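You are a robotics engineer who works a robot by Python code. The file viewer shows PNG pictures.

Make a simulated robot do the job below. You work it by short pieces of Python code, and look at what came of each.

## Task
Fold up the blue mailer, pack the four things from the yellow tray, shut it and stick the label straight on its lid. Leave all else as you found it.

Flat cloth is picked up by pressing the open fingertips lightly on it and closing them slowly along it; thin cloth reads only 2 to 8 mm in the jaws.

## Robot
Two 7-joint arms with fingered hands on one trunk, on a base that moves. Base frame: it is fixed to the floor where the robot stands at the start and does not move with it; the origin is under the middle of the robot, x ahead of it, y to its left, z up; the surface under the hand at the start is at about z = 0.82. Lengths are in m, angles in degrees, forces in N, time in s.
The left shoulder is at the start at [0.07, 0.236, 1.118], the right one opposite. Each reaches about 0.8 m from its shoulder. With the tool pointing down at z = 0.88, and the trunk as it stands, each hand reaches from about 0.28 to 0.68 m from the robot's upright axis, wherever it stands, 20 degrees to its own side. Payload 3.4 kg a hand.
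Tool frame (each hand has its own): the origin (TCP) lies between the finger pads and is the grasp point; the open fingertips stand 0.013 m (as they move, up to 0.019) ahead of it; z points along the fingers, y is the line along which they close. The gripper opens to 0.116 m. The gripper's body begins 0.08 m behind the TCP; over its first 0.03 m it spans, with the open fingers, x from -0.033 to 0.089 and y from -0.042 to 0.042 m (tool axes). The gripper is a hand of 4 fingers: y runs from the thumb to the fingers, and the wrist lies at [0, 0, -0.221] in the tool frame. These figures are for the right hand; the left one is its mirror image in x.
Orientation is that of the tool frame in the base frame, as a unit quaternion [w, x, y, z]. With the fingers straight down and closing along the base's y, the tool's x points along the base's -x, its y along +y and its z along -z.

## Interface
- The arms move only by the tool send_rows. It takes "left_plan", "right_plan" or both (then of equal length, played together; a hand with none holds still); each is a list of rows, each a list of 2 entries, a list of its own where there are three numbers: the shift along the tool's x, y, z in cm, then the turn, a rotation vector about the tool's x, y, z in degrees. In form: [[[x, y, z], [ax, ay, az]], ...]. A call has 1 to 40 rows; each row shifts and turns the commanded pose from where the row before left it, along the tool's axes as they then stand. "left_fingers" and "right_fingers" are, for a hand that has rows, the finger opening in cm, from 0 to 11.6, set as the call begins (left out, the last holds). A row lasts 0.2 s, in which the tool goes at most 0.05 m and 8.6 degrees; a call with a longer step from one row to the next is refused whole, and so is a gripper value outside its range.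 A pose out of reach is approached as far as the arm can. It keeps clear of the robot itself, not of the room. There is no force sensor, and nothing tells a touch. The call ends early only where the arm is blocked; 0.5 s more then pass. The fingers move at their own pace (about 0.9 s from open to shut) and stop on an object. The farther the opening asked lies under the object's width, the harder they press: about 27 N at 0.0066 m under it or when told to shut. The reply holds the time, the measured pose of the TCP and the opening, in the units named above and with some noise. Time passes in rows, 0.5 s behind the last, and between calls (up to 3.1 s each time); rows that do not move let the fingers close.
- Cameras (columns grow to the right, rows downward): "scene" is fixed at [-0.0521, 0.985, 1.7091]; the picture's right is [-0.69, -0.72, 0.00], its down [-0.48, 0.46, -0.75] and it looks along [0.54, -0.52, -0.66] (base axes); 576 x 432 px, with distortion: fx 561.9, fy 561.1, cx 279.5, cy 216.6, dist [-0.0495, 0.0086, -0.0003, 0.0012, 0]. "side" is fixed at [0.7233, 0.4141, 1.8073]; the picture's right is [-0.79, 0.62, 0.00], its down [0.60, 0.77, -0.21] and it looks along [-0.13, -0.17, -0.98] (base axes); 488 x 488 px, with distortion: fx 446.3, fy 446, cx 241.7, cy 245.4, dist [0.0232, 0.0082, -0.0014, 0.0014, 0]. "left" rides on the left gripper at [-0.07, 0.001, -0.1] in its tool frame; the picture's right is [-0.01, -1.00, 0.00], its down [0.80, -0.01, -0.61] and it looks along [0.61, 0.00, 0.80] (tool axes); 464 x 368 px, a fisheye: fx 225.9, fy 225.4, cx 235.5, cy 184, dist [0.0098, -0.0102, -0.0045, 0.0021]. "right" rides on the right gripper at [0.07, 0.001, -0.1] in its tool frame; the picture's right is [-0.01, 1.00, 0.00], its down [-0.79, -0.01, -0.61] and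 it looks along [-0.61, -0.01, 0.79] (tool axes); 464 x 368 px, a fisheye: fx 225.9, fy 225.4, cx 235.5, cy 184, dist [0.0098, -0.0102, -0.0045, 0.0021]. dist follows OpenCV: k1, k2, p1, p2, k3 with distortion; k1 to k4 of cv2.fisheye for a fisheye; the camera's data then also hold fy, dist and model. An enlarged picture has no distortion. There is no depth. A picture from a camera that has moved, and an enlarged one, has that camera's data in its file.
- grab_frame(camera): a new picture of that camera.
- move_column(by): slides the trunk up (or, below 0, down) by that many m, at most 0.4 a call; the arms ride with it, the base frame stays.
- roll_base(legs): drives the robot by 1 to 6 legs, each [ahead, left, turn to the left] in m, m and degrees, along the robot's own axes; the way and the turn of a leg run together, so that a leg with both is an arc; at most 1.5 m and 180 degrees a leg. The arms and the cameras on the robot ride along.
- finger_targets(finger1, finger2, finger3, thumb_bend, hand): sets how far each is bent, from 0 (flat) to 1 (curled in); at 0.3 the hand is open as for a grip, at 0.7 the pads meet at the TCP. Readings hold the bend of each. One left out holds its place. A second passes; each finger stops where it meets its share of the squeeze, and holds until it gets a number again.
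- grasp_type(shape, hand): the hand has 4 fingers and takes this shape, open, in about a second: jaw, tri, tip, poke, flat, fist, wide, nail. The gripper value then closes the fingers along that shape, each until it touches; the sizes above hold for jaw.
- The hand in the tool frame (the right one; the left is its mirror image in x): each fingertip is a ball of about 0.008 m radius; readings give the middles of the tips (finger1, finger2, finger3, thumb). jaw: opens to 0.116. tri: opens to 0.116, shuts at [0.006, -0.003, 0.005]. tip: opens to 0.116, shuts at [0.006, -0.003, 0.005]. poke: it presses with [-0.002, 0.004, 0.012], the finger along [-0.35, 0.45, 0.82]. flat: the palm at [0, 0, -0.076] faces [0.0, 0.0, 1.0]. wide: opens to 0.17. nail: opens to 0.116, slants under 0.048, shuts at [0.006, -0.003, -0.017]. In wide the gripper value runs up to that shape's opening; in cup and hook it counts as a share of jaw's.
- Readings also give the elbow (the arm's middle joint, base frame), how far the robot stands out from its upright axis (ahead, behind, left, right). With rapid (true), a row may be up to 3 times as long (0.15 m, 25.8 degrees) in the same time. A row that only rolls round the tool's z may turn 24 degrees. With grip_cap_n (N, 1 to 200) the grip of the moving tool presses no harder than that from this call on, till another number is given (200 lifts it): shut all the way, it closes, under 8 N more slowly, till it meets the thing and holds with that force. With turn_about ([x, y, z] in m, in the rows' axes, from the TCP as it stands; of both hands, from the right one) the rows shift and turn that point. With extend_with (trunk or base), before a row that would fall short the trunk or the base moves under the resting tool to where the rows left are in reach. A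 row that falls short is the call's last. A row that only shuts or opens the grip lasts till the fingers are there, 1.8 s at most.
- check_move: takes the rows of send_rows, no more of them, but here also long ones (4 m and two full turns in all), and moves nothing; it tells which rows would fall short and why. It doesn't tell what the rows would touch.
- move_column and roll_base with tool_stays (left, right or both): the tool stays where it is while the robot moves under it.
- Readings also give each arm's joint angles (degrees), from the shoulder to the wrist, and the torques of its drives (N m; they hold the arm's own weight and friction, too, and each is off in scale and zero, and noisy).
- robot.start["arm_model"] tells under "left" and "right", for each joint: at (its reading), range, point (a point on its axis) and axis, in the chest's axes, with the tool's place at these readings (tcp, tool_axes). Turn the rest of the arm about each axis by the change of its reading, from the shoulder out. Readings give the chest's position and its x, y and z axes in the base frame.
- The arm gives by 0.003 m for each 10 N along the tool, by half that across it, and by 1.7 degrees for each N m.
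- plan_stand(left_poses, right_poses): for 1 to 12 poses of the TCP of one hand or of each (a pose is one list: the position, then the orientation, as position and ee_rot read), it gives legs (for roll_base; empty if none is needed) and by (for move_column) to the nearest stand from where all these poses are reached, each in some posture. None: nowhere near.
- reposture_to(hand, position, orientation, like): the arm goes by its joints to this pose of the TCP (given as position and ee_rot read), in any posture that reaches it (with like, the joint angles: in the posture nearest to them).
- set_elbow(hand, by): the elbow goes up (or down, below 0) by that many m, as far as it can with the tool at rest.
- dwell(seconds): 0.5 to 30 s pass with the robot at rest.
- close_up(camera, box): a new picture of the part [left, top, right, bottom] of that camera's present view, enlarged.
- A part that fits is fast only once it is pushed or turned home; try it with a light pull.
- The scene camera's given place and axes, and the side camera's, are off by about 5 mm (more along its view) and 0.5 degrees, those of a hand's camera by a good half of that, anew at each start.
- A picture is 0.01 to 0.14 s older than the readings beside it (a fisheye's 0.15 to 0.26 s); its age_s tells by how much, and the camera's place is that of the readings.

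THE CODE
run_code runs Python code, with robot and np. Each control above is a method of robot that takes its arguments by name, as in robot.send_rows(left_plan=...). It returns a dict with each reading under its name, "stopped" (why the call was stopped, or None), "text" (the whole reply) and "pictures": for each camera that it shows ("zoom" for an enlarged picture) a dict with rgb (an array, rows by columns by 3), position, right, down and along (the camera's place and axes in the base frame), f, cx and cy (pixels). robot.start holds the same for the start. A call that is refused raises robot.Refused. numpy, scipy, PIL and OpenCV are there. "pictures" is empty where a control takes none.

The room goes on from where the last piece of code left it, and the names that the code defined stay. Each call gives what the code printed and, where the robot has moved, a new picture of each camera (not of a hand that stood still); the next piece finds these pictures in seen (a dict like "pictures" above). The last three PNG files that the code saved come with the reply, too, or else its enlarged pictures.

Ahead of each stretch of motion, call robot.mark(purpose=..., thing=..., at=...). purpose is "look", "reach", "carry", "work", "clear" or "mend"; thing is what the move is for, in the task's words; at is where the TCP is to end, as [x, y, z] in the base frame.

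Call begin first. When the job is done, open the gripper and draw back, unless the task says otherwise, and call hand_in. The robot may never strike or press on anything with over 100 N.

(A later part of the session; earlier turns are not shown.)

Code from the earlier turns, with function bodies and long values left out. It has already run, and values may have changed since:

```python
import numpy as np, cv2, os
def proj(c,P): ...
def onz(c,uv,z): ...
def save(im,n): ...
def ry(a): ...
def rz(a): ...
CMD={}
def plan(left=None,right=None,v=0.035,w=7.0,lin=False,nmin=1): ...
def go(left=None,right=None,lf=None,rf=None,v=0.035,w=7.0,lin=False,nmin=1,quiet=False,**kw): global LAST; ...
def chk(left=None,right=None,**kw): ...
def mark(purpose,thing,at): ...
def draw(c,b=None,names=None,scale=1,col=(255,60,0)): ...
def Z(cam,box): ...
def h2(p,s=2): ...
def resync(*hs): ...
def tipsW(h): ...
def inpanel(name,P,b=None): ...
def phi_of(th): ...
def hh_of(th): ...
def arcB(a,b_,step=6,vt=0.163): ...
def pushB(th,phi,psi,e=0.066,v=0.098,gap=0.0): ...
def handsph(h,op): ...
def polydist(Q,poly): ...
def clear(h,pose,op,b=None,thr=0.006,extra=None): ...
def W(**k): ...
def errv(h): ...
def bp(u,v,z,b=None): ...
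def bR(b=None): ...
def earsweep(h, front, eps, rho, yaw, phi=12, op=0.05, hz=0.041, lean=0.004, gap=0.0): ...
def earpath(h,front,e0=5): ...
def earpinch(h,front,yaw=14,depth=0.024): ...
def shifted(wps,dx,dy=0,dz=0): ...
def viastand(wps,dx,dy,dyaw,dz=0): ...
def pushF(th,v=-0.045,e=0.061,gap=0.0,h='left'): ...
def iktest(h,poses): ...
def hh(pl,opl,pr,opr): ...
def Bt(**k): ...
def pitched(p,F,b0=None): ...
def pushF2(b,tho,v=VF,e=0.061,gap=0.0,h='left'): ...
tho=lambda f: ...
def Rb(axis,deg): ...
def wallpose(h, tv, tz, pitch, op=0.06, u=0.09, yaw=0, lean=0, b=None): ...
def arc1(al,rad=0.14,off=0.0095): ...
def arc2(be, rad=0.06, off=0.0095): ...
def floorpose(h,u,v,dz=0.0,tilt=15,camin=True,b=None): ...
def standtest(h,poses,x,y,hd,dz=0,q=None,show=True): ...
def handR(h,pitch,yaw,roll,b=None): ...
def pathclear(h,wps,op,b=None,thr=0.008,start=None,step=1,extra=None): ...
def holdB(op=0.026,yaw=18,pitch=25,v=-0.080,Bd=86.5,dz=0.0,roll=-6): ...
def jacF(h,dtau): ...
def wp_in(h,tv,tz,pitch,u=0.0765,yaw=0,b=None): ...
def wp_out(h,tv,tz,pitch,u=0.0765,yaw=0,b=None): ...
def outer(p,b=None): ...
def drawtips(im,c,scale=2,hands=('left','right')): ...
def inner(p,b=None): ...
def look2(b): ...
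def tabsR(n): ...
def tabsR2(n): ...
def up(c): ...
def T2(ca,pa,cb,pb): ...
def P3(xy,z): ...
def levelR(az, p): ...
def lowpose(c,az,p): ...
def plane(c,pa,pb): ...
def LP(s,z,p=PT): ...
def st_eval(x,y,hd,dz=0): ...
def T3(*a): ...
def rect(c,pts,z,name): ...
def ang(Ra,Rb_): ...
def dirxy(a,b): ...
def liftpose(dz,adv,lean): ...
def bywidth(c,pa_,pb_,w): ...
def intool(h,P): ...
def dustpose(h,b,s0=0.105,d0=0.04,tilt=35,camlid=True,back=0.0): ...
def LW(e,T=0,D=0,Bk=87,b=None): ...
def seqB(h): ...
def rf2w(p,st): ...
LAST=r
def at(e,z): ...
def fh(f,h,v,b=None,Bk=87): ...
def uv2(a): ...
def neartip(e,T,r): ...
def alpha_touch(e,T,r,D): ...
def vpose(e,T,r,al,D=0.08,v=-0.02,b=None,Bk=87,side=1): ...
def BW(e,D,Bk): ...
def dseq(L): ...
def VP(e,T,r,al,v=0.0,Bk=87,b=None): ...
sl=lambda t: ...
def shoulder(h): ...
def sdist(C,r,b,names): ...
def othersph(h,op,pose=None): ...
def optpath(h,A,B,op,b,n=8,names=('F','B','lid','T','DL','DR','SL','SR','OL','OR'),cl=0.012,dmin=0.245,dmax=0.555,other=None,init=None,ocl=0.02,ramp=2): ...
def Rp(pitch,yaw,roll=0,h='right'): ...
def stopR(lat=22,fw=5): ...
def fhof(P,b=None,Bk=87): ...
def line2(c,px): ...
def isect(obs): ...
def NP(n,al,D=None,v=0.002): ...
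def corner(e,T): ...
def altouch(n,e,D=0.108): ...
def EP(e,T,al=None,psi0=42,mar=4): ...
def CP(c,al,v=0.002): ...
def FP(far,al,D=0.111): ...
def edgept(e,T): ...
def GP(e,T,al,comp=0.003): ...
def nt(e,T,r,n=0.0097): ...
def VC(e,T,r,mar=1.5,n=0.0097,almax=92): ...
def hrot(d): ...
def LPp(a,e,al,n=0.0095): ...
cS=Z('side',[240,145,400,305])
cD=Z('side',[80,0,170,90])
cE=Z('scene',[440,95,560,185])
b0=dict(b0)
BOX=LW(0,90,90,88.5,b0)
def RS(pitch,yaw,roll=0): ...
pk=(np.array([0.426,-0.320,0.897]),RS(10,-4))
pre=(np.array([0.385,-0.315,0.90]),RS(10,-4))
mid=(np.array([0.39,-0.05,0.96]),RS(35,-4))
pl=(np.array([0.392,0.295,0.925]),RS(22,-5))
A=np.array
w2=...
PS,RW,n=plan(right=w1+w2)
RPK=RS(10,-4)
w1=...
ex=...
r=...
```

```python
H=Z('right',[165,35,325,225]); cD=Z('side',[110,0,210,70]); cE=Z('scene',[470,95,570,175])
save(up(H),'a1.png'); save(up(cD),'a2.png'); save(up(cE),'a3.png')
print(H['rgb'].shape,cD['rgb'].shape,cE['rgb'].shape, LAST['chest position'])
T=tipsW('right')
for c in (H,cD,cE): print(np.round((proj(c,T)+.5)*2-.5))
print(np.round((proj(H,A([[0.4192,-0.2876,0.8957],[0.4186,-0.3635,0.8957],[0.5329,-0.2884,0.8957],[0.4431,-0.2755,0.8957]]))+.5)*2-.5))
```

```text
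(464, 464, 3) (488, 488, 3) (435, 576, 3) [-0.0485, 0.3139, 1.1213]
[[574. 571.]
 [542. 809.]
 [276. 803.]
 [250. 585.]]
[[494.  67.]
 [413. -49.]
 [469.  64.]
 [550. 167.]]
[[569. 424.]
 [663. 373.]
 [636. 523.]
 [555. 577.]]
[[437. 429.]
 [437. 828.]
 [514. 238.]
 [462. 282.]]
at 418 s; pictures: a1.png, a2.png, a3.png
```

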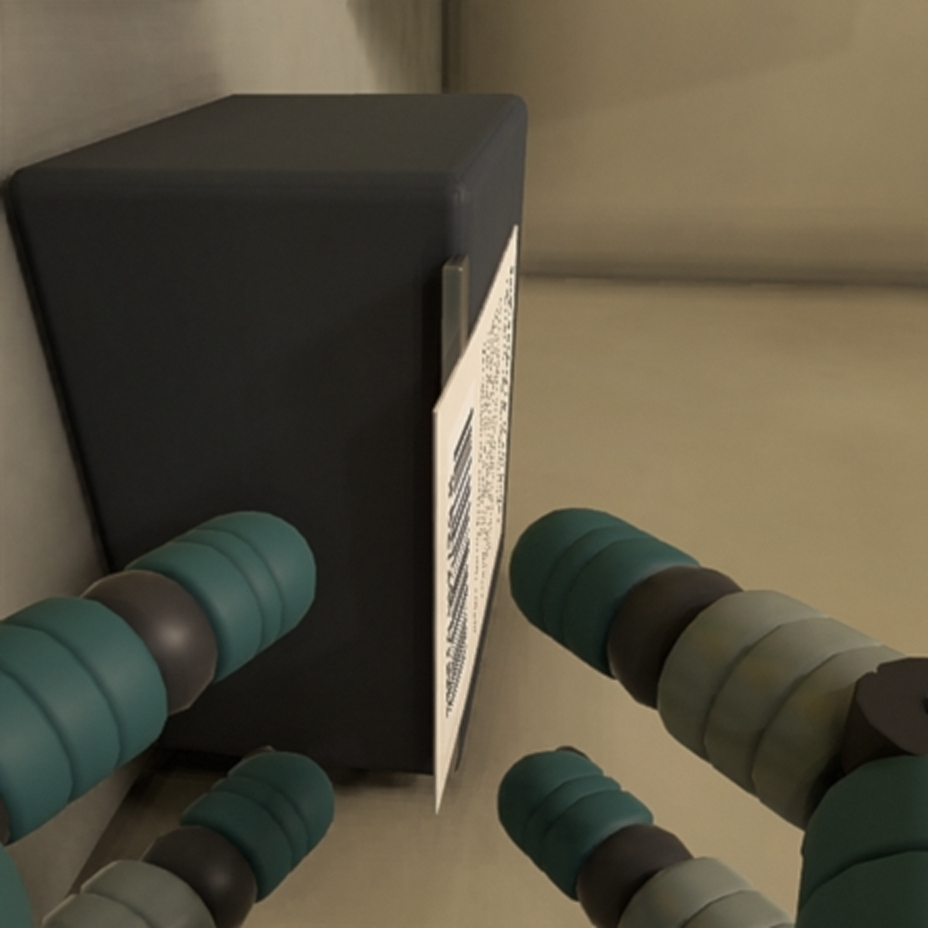

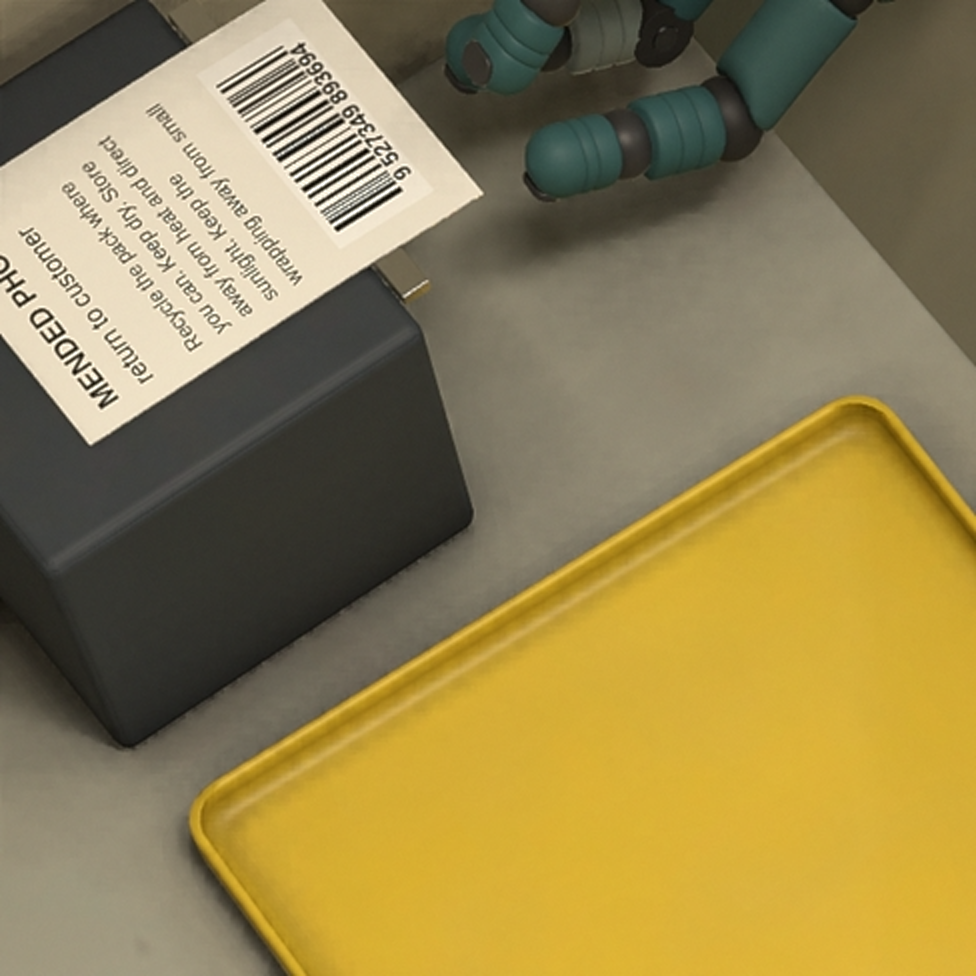

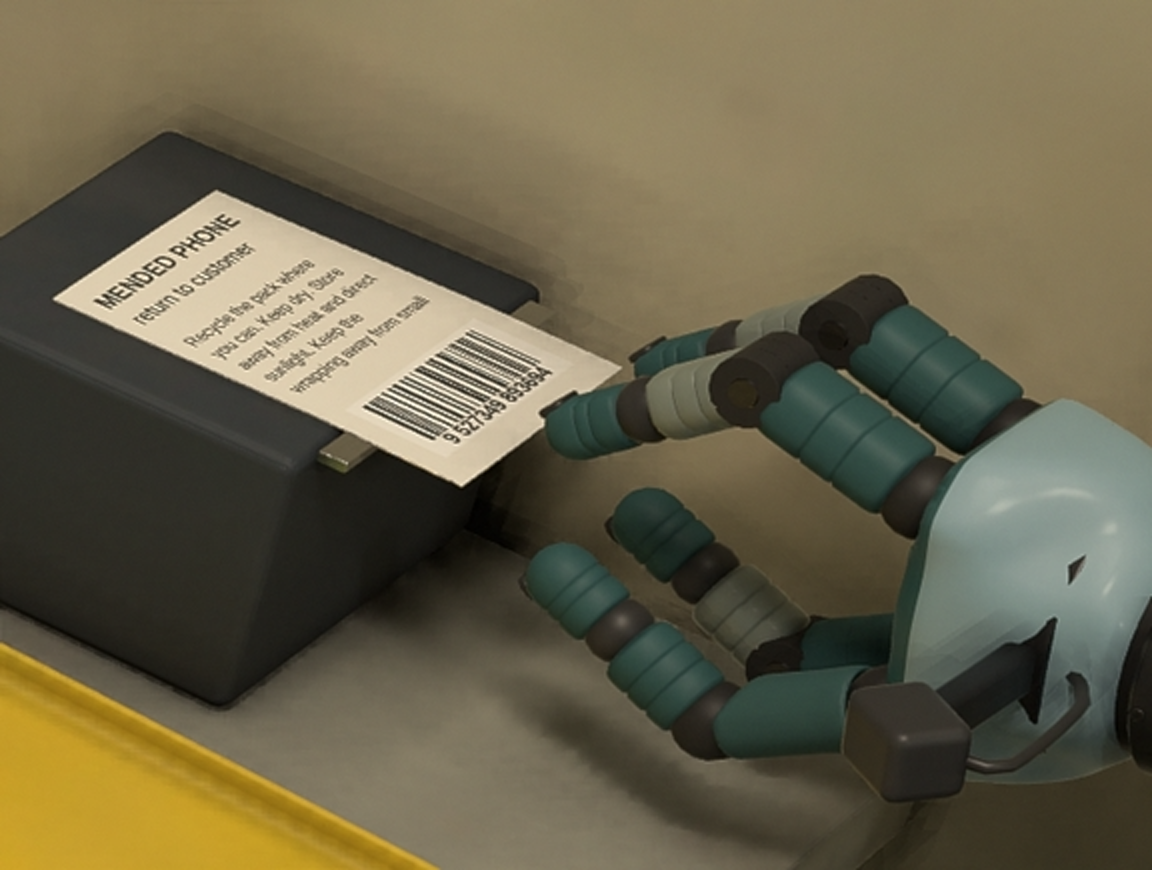

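```python
pk=(A([0.4268,-0.3195,0.8995]),RPK)
w2=[(A([0.415,-0.31,0.93]),RS(12,-4)),(A([0.47,-0.12,0.96]),RS(18,-4)),(A([0.48,0.08,0.965]),RS(20,-4)),(A([0.42,0.26,0.96]),RS(22,-5)),pl]
r=chk(right=[pk]); r=chk(right=[pk]+w2)
print({k:v for k,v in r.items() if k not in('pictures',)})
print(LAST['right_joint torques'])
```

```text
1 every row is in reach
right fingertips at the last pose, as now bent (base frame): [[0.437, -0.301, 0.917], [0.433, -0.339, 0.917], [0.427, -0.338, 0.878], [0.429, -0.3, 0.878]]
21 every row is in reach
right fingertips at the last pose, as now bent (base frame): [[0.407, 0.313, 0.941], [0.402, 0.276, 0.941], [0.389, 0.277, 0.904], [0.391, 0.315, 0.904]]
{'stopped': None, 'text': 'every row is in reach\nright fingertips at the last pose, as now bent (base frame): [[0.407, 0.313, 0.941], [0.402, 0.276, 0.941], [0.389, 0.277, 0.904], [0.391, 0.315, 0.904]]', 'every row is in reach': '', 'right fingertips at the last pose, as now bent (base frame)': [[0.407, 0.313, 0.941], [0.402, 0.276, 0.941], [0.389, 0.277, 0.904], [0.391, 0.315, 0.904]]}
[1.52, -8.88, 5.74, 3.58, 0.41, 0.22, 0.1]
at 418 s; pictures: scene, side
```

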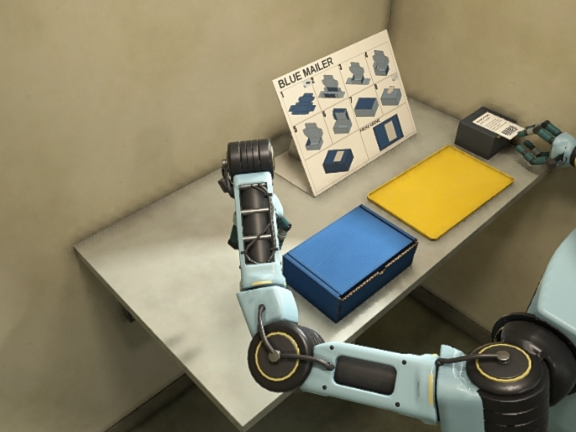

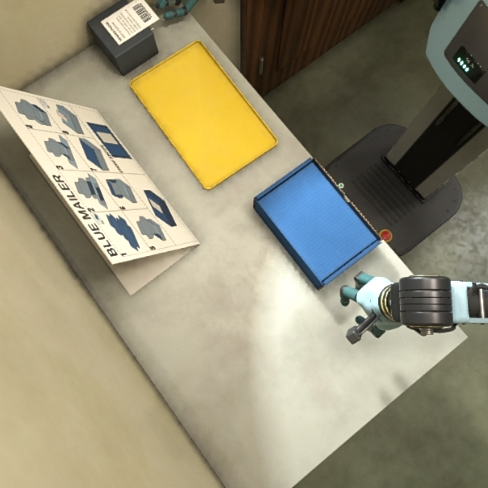

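```python
mark('reach','label',pk[0]); r=go(right=[pk],v=0.012,nmin=3)
print(r['right_elbow'],np.round(tipsW('right'),4))
H=Z('right',[165,55,325,245]); cE=Z('scene',[470,95,570,175])
save(up(H),'a1.png'); save(up(cE),'a3.png')
print(np.round((proj(H,tipsW('right'))+.5)*2-.5))
print(np.round((proj(H,A([[0.4215,-0.2876,0.8957],[0.421,-0.3635,0.8957],[0.535,-0.2884,0.8957],[0.4455,-0.2755,0.8957]]))+.5)*2-.5))
```

```text
rows 3
t 419.5 stopped None
  left [0.5104 0.4977 0.9754] err mm [ 0.4 -2.3  0.4] deg [ 0.2  0.  -0. ] open 0.0265 q [71, 30, -46, 80, 69, -111, 130]
  right [ 0.427  -0.3199  0.8964] err mm [ 0.2 -0.4 -3.1] deg [-0.1  0.1 -0. ] open 0.0246 q [151, 134, -140, 85, 121, -28, -71]
[-0.0386, -0.1322, 0.9547] [[ 0.437  -0.3012  0.9157]
 [ 0.4333 -0.3398  0.9149]
 [ 0.4269 -0.3383  0.8753]
 [ 0.4285 -0.3016  0.8759]]
[[569. 453.]
 [537. 704.]
 [260. 697.]
 [230. 468.]]
[[374. 396.]
 [396. 855.]
 [496. 130.]
 [413. 199.]]
at 419 s; pictures: scene, right, side, a1.png, a3.png
```

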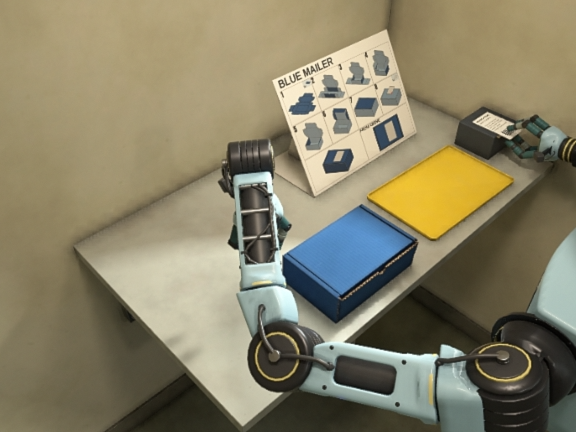

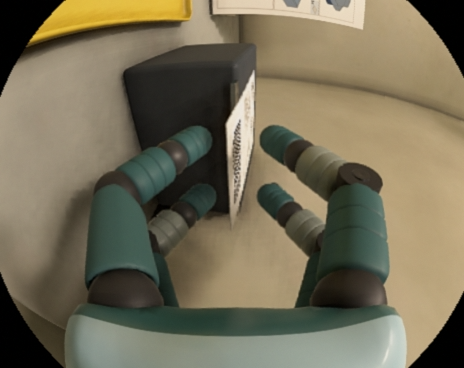

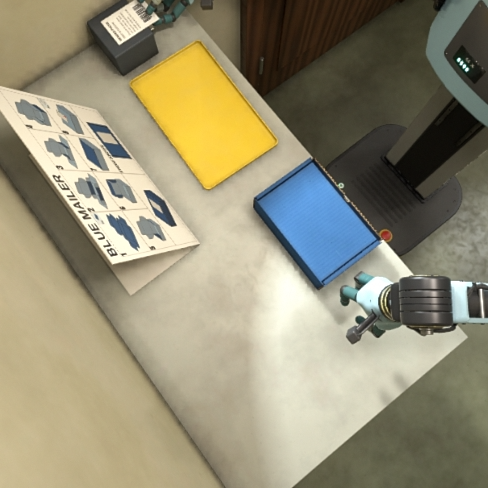

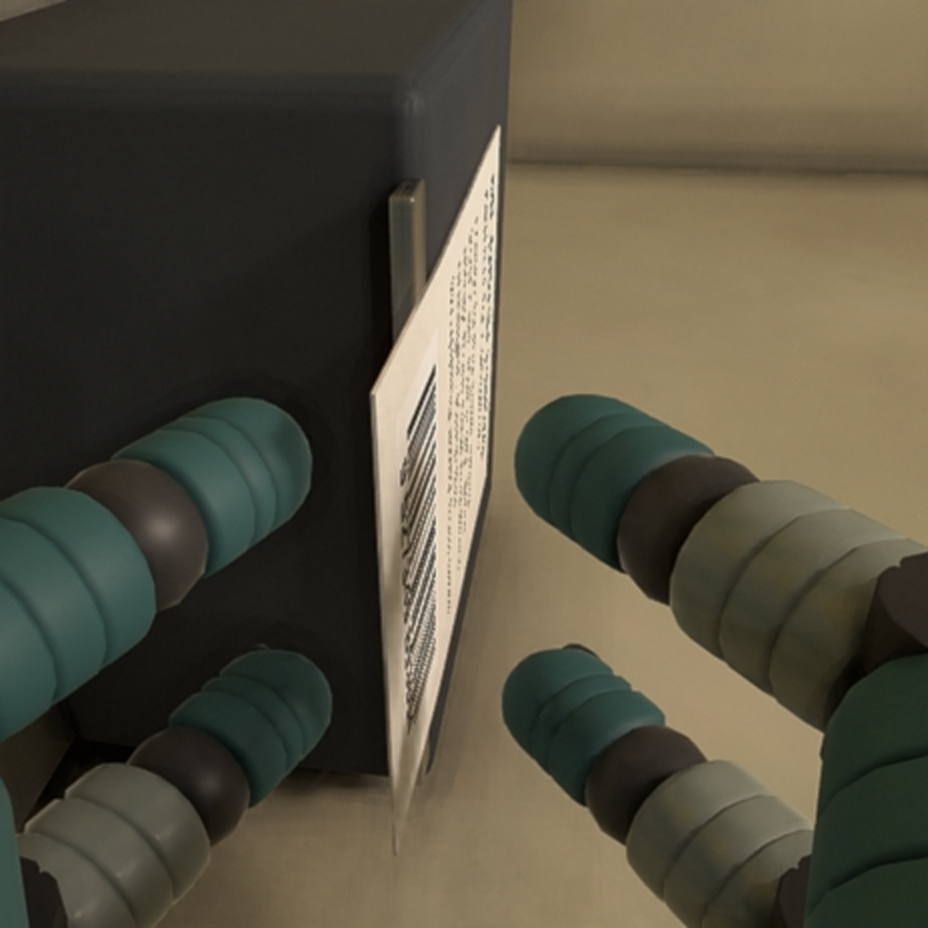

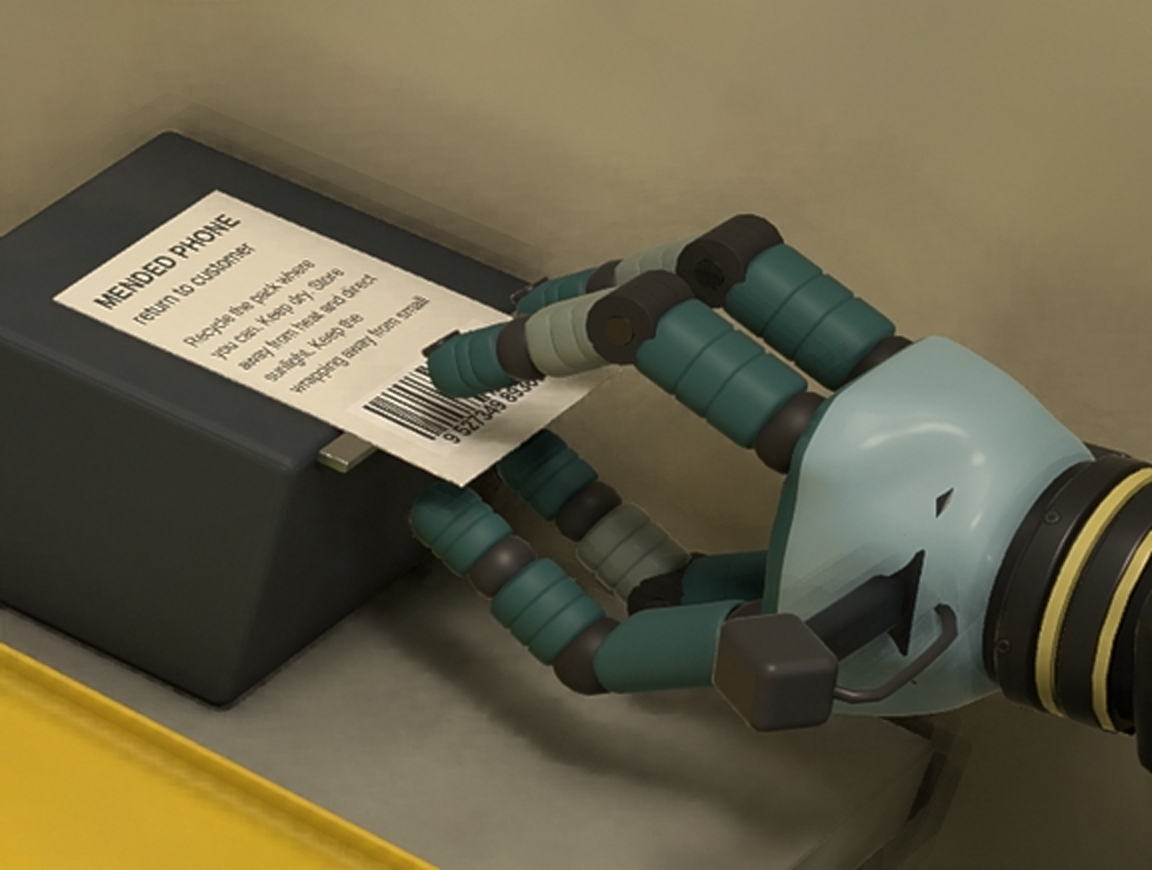

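```python
mark('reach','label',pk[0]); r=go(right=[pk],rf=0,nmin=3,grip_cap_n=14)
print(r['right_bend'],np.round(tipsW('right'),4))
H=Z('right',[165,55,325,245]); cE=Z('scene',[470,95,570,175])
save(up(H),'a1.png'); save(up(cE),'a3.png')
```

```text
rows 3
t 421.5 stopped None
  left [0.5106 0.4977 0.9753] err mm [ 0.6 -2.3  0.3] deg [ 0.2  0.  -0. ] open 0.0265 q [71, 30, -46, 80, 69, -111, 130]
  right [ 0.4282 -0.3204  0.8981] err mm [ 1.4 -0.9 -1.4] deg [-0.1  0.1 -0. ] open 0.0 q [152, 134, -140, 85, 121, -28, -71]
[0.71, 0.71, 0.72, 0.72] [[ 0.4352 -0.302   0.9033]
 [ 0.4314 -0.34    0.9033]
 [ 0.4296 -0.3399  0.8934]
 [ 0.4321 -0.3018  0.8919]]
at 422 s; pictures: scene, right, side, a1.png, a3.png
```

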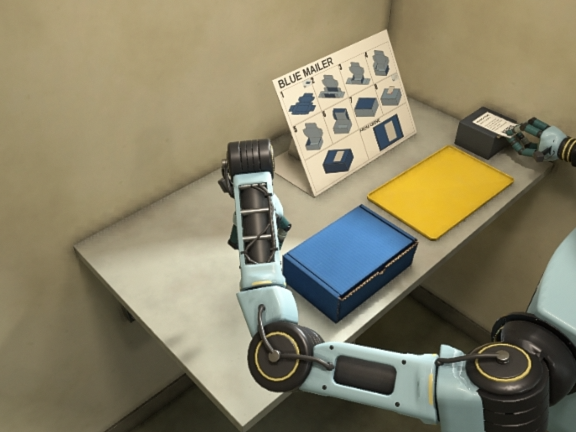

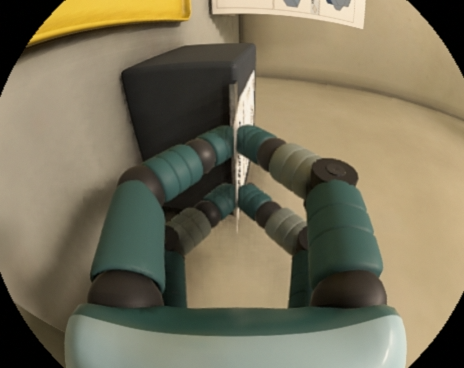

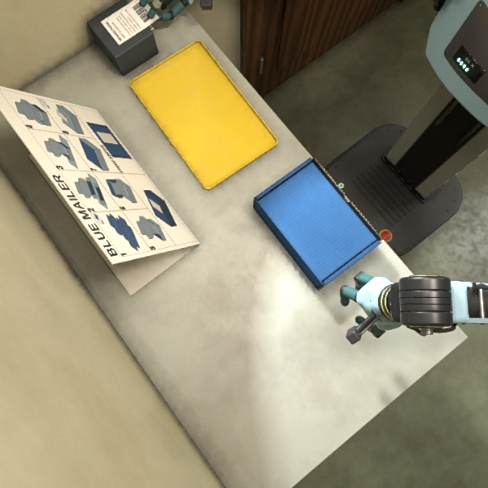

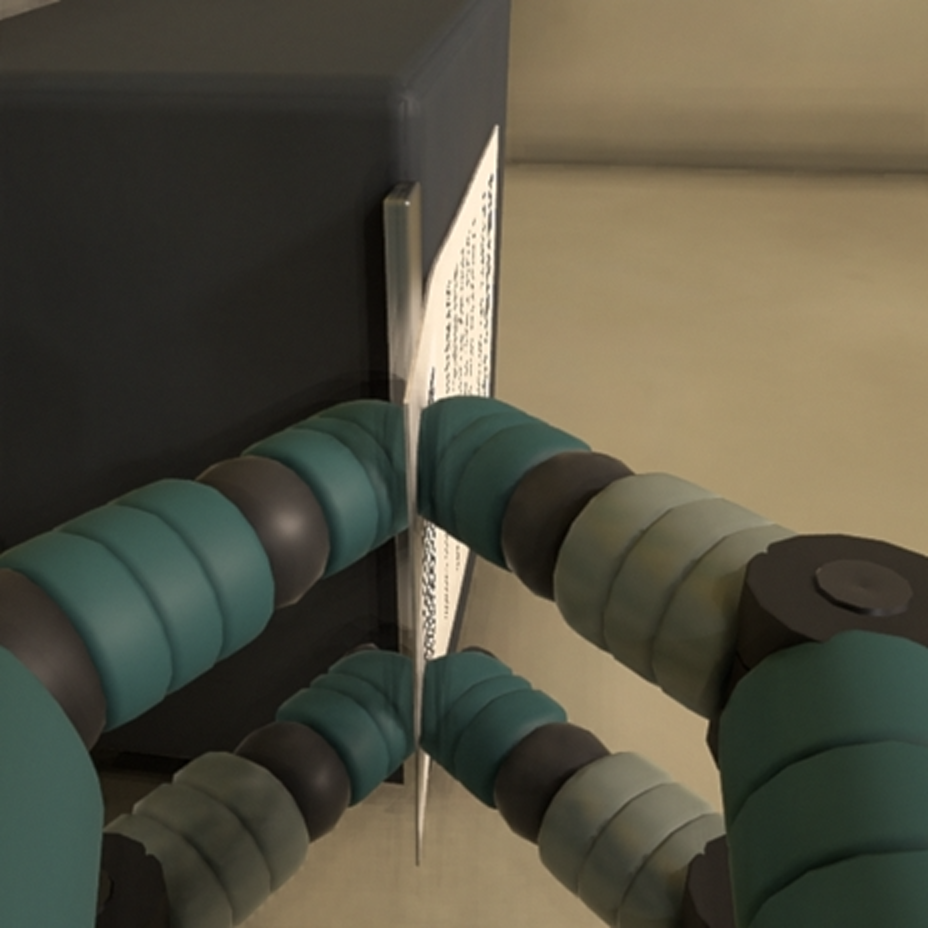

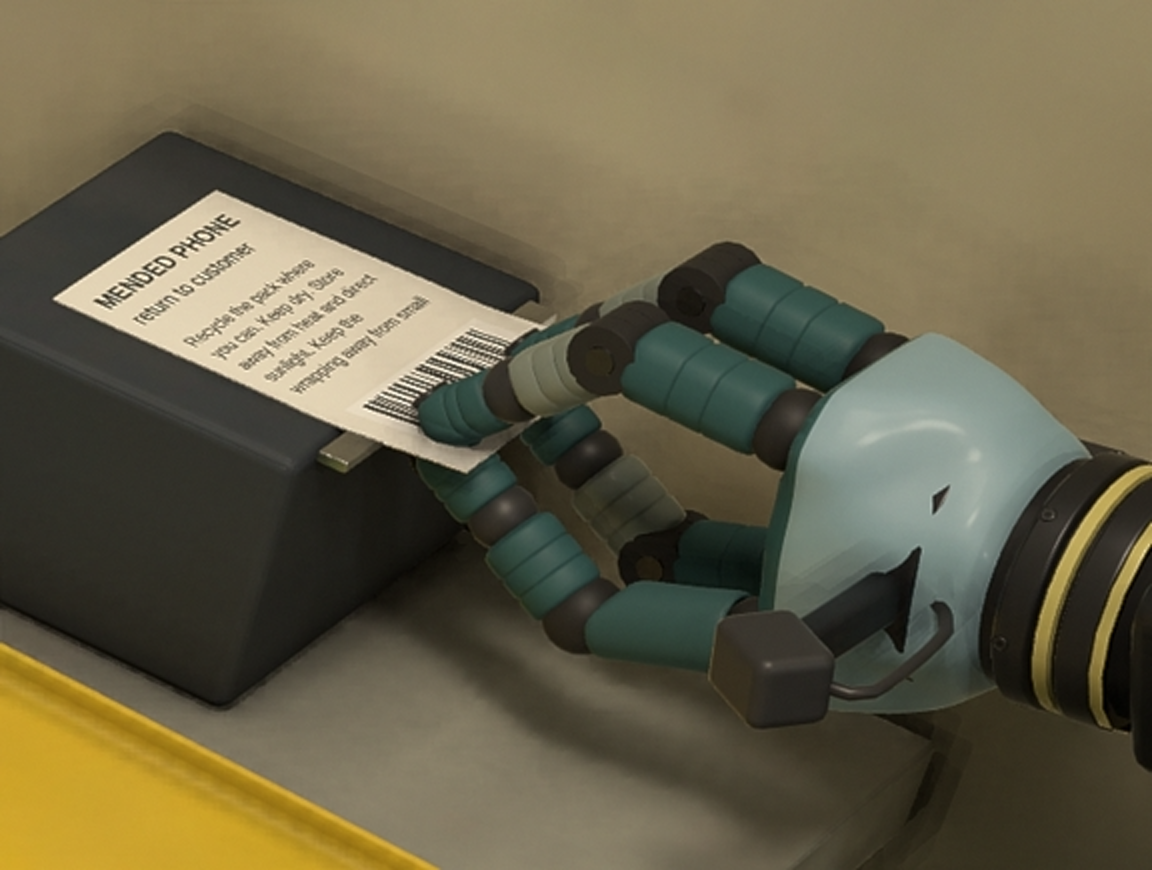

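```python
wp=[(A([0.424,-0.3195,0.912]),RPK,0.006),(A([0.418,-0.316,0.94]),RS(11,-4),0.012)]
r=chk(right=wp)
mark('work','label',wp[-1][0]); r=go(right=wp)
print(r['right_bend'],np.round(tipsW('right'),4))
H=Z('right',[165,55,325,245]); cE=Z('scene',[470,85,570,165]); cD=Z('side',[80,0,180,80])
save(up(H),'a1.png'); save(up(cE),'a3.png'); save(up(cD),'a2.png')
```

```text
5 every row is in reach
right fingertips at the last pose, as now bent (base frame): [[0.426, -0.297, 0.944], [0.422, -0.335, 0.944], [0.42, -0.335, 0.933], [0.423, -0.297, 0.933]]
rows 5
t 423.0 stopped None
  left [0.5105 0.4979 0.9753] err mm [ 0.5 -2.1  0.3] deg [ 0.2  0.  -0. ] open 0.0265 q [71, 30, -46, 80, 69, -111, 130]
  right [ 0.4196 -0.3161  0.9369] err mm [ 1.6 -0.1 -3.1] deg [ 0.2 -0.3 -0.1] open 0.0 q [142, 130, -133, 92, 119, -25, -61]
[0.71, 0.71, 0.72, 0.72] [[ 0.4267 -0.2978  0.9422]
 [ 0.4228 -0.3357  0.9419]
 [ 0.421  -0.3355  0.932 ]
 [ 0.4241 -0.2986  0.9313]]
at 423 s; pictures: scene, right, side, a1.png, a3.png, a2.png
```

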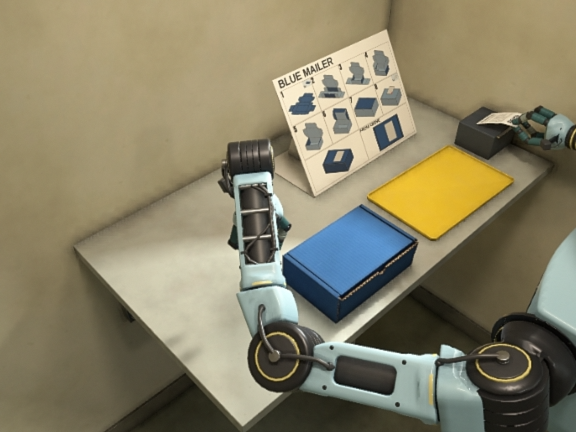

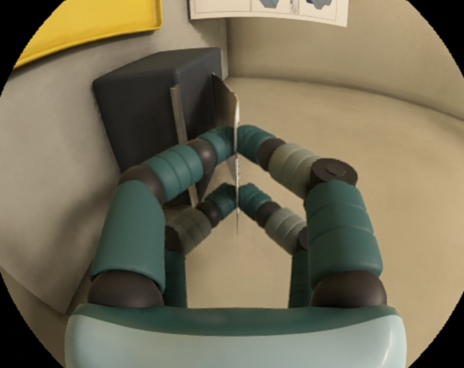

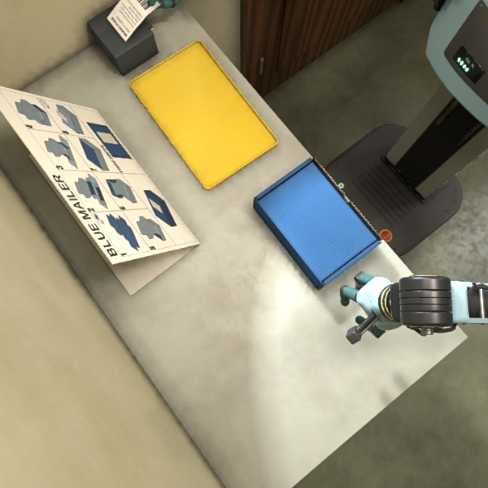

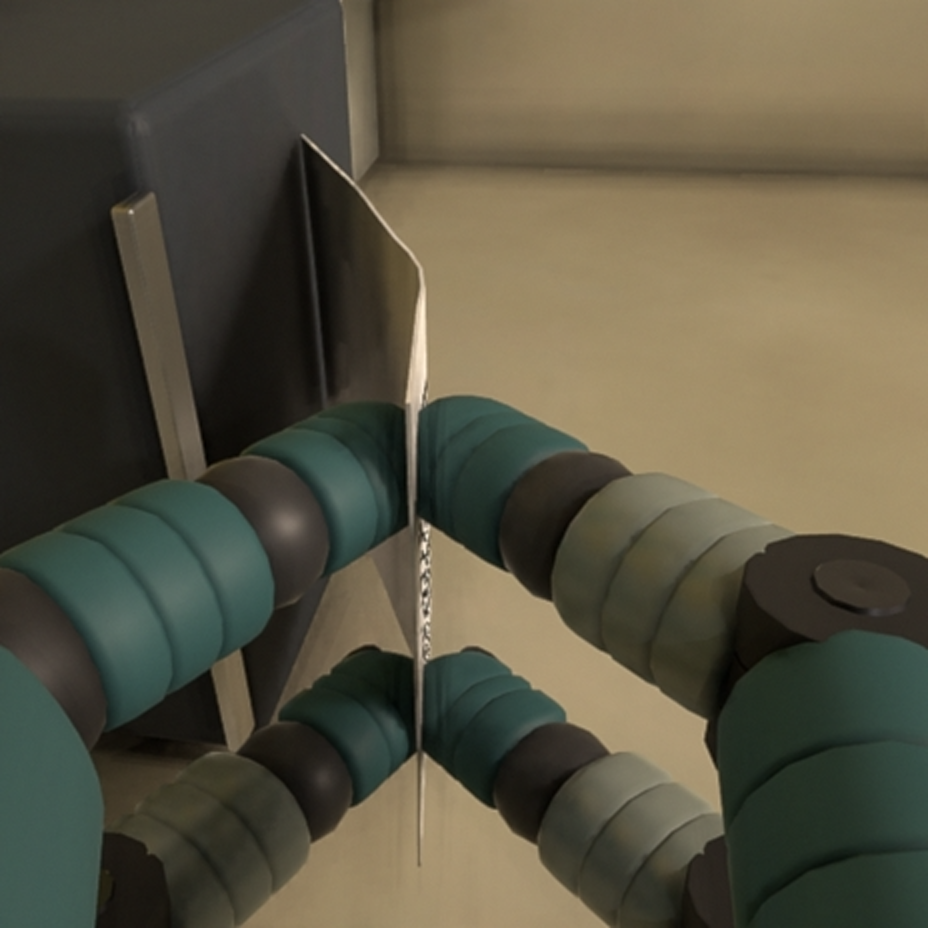

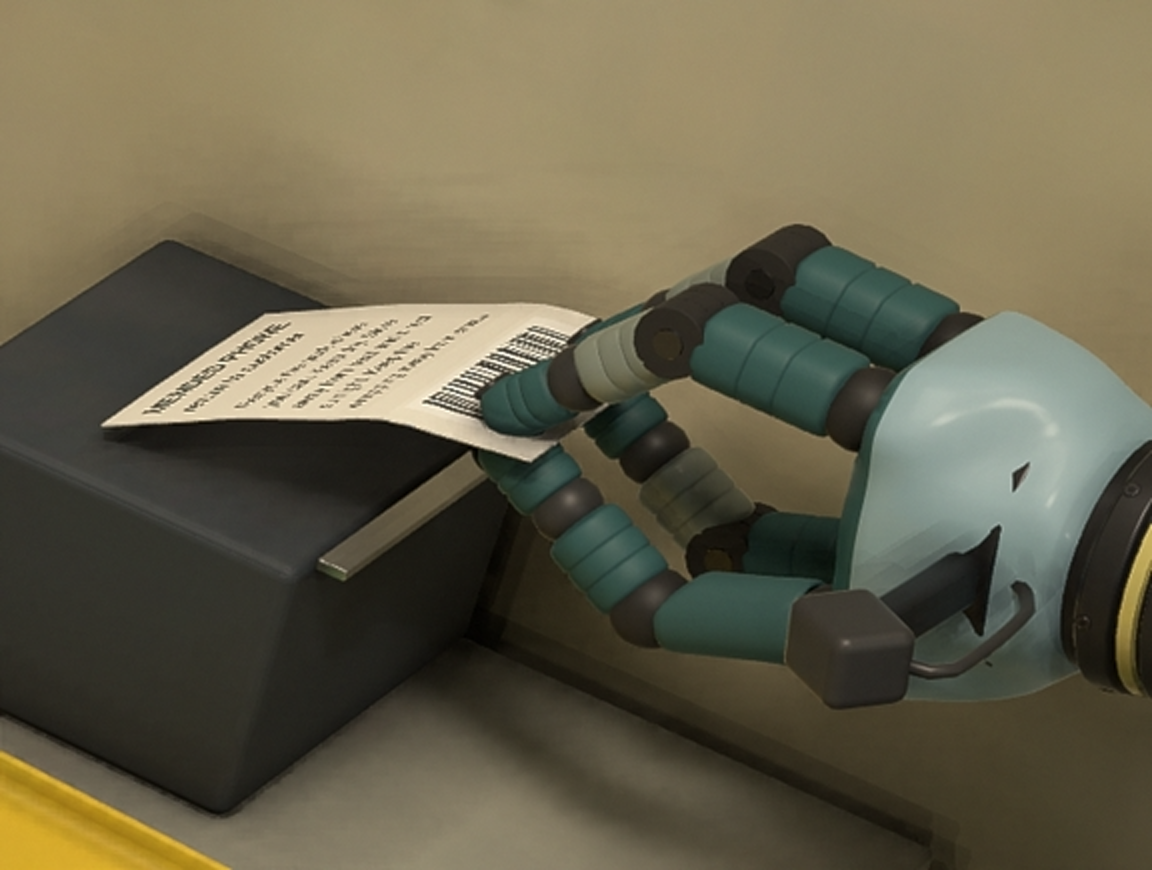

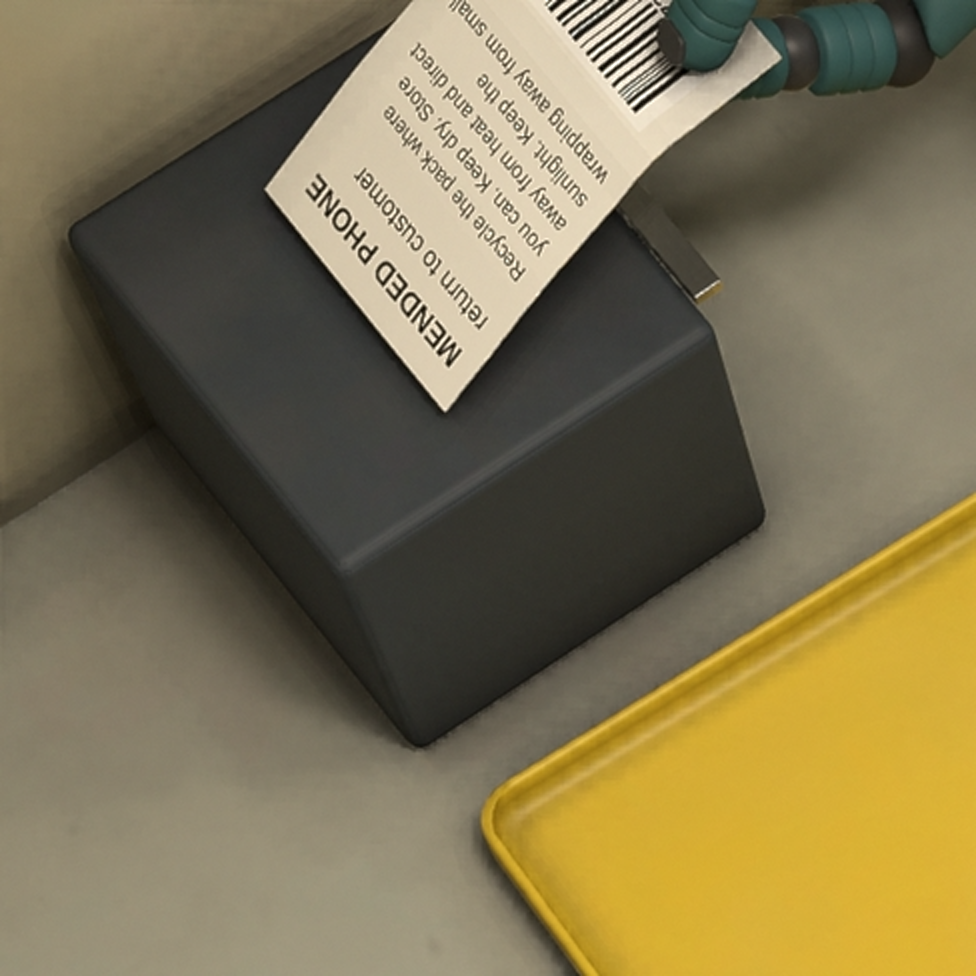

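```python
def RLB(p,yaw=-1.3,d=-3.3): return rz(yaw)@ry(p)@rz(d)@RS(0,0)
print(np.round(RLB(10,-0.7)-RPK,3))
def PL(u,v,hz,p,yaw=-1.3):
    R=RLB(p,yaw); c=bp(u,v,0,b0); c[2]=0.898+hz
    return c-R[:,2]*0.005,R
hov=PL(0.042,-0.0145,0.072,16); print(hov[0])
w2=[(A([0.425,-0.28,0.972]),RLB(11),0.025),(A([0.465,-0.12,0.985]),RLB(13)),(A([0.475,0.07,0.988]),RLB(15)),(A([0.435,0.23,0.985]),RLB(16),0.03),(hov[0],hov[1],0.018)]
r=chk(right=w2)
r2=chk(right=w2+[PL(0.034,-0.0145,0.022,20),PL(-0.02,-0.0145,0.035,20),PL(-0.03,-0.06,0.08,20)])
```

```text
[[-0.001  0.    -0.   ]
 [ 0.     0.01  -0.001]
 [-0.01  -0.     0.   ]]
[0.4021 0.2998 0.9714]
22 every row is in reach
right fingertips at the last pose, as now bent (base frame): [[0.411, 0.319, 0.975], [0.407, 0.281, 0.976], [0.404, 0.281, 0.965], [0.407, 0.318, 0.965]]
27 right hand would fall short: row 27 (row 27: joint 4 at its end (1 is at the shoulder); short by 0.006 m and 0.0 degrees; the last pose is in reach with the trunk moved by 0.05 m; with extend_with the robot looks for a place from which the rows are in reach)
right fingertips at the last pose, as now bent (base frame): [[0.339, 0.275, 0.982], [0.335, 0.237, 0.984], [0.331, 0.237, 0.973], [0.334, 0.274, 0.973]]
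at 423 s; pictures: scene, side
```

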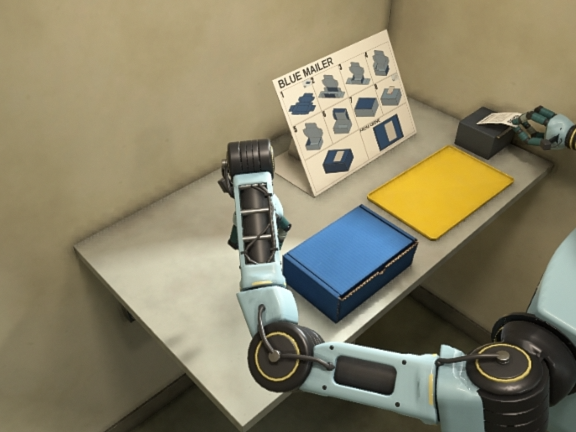

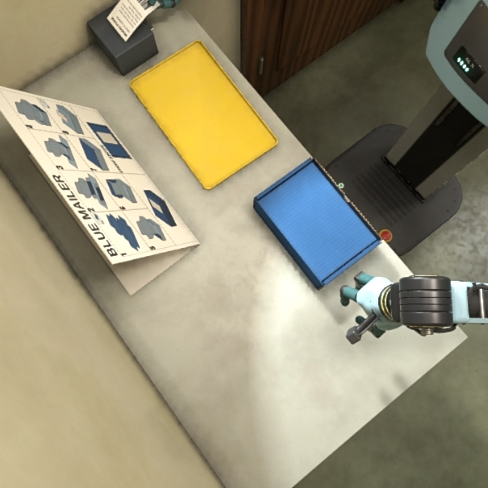

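```python
mark('carry','label',hov[0]); r=go(right=w2)
print(r['right_elbow'],r['right_bend'],np.round(tipsW('right'),4))
H=Z('right',[165,35,325,245]); cS=Z('side',[240,145,400,305]); cC=Z('scene',[275,185,435,325])
save(up(H),'a1.png'); save(up(cS),'a2.png'); save(up(cC),'a3.png')
```

```text
rows 22
t 429.0 stopped None
  left [0.5106 0.4999 0.9763] err mm [ 0.6 -0.1  1.3] deg [0.2 0.1 0.1] open 0.0265 q [71, 30, -46, 80, 69, -112, 130]
  right [0.4047 0.3002 0.9701] err mm [ 2.6  0.4 -1.3] deg [0.1 0.2 0.2] open 0.0 q [94, 13, -110, 129, 18, -113, 117]
[0.2953, 0.0478, 1.1261] [0.71, 0.71, 0.72, 0.72] [[0.4122 0.3186 0.9742]
 [0.4084 0.2806 0.975 ]
 [0.406  0.2806 0.9655]
 [0.4087 0.3177 0.9639]]
at 429 s; pictures: scene, right, side, a1.png, a2.png, a3.png
```

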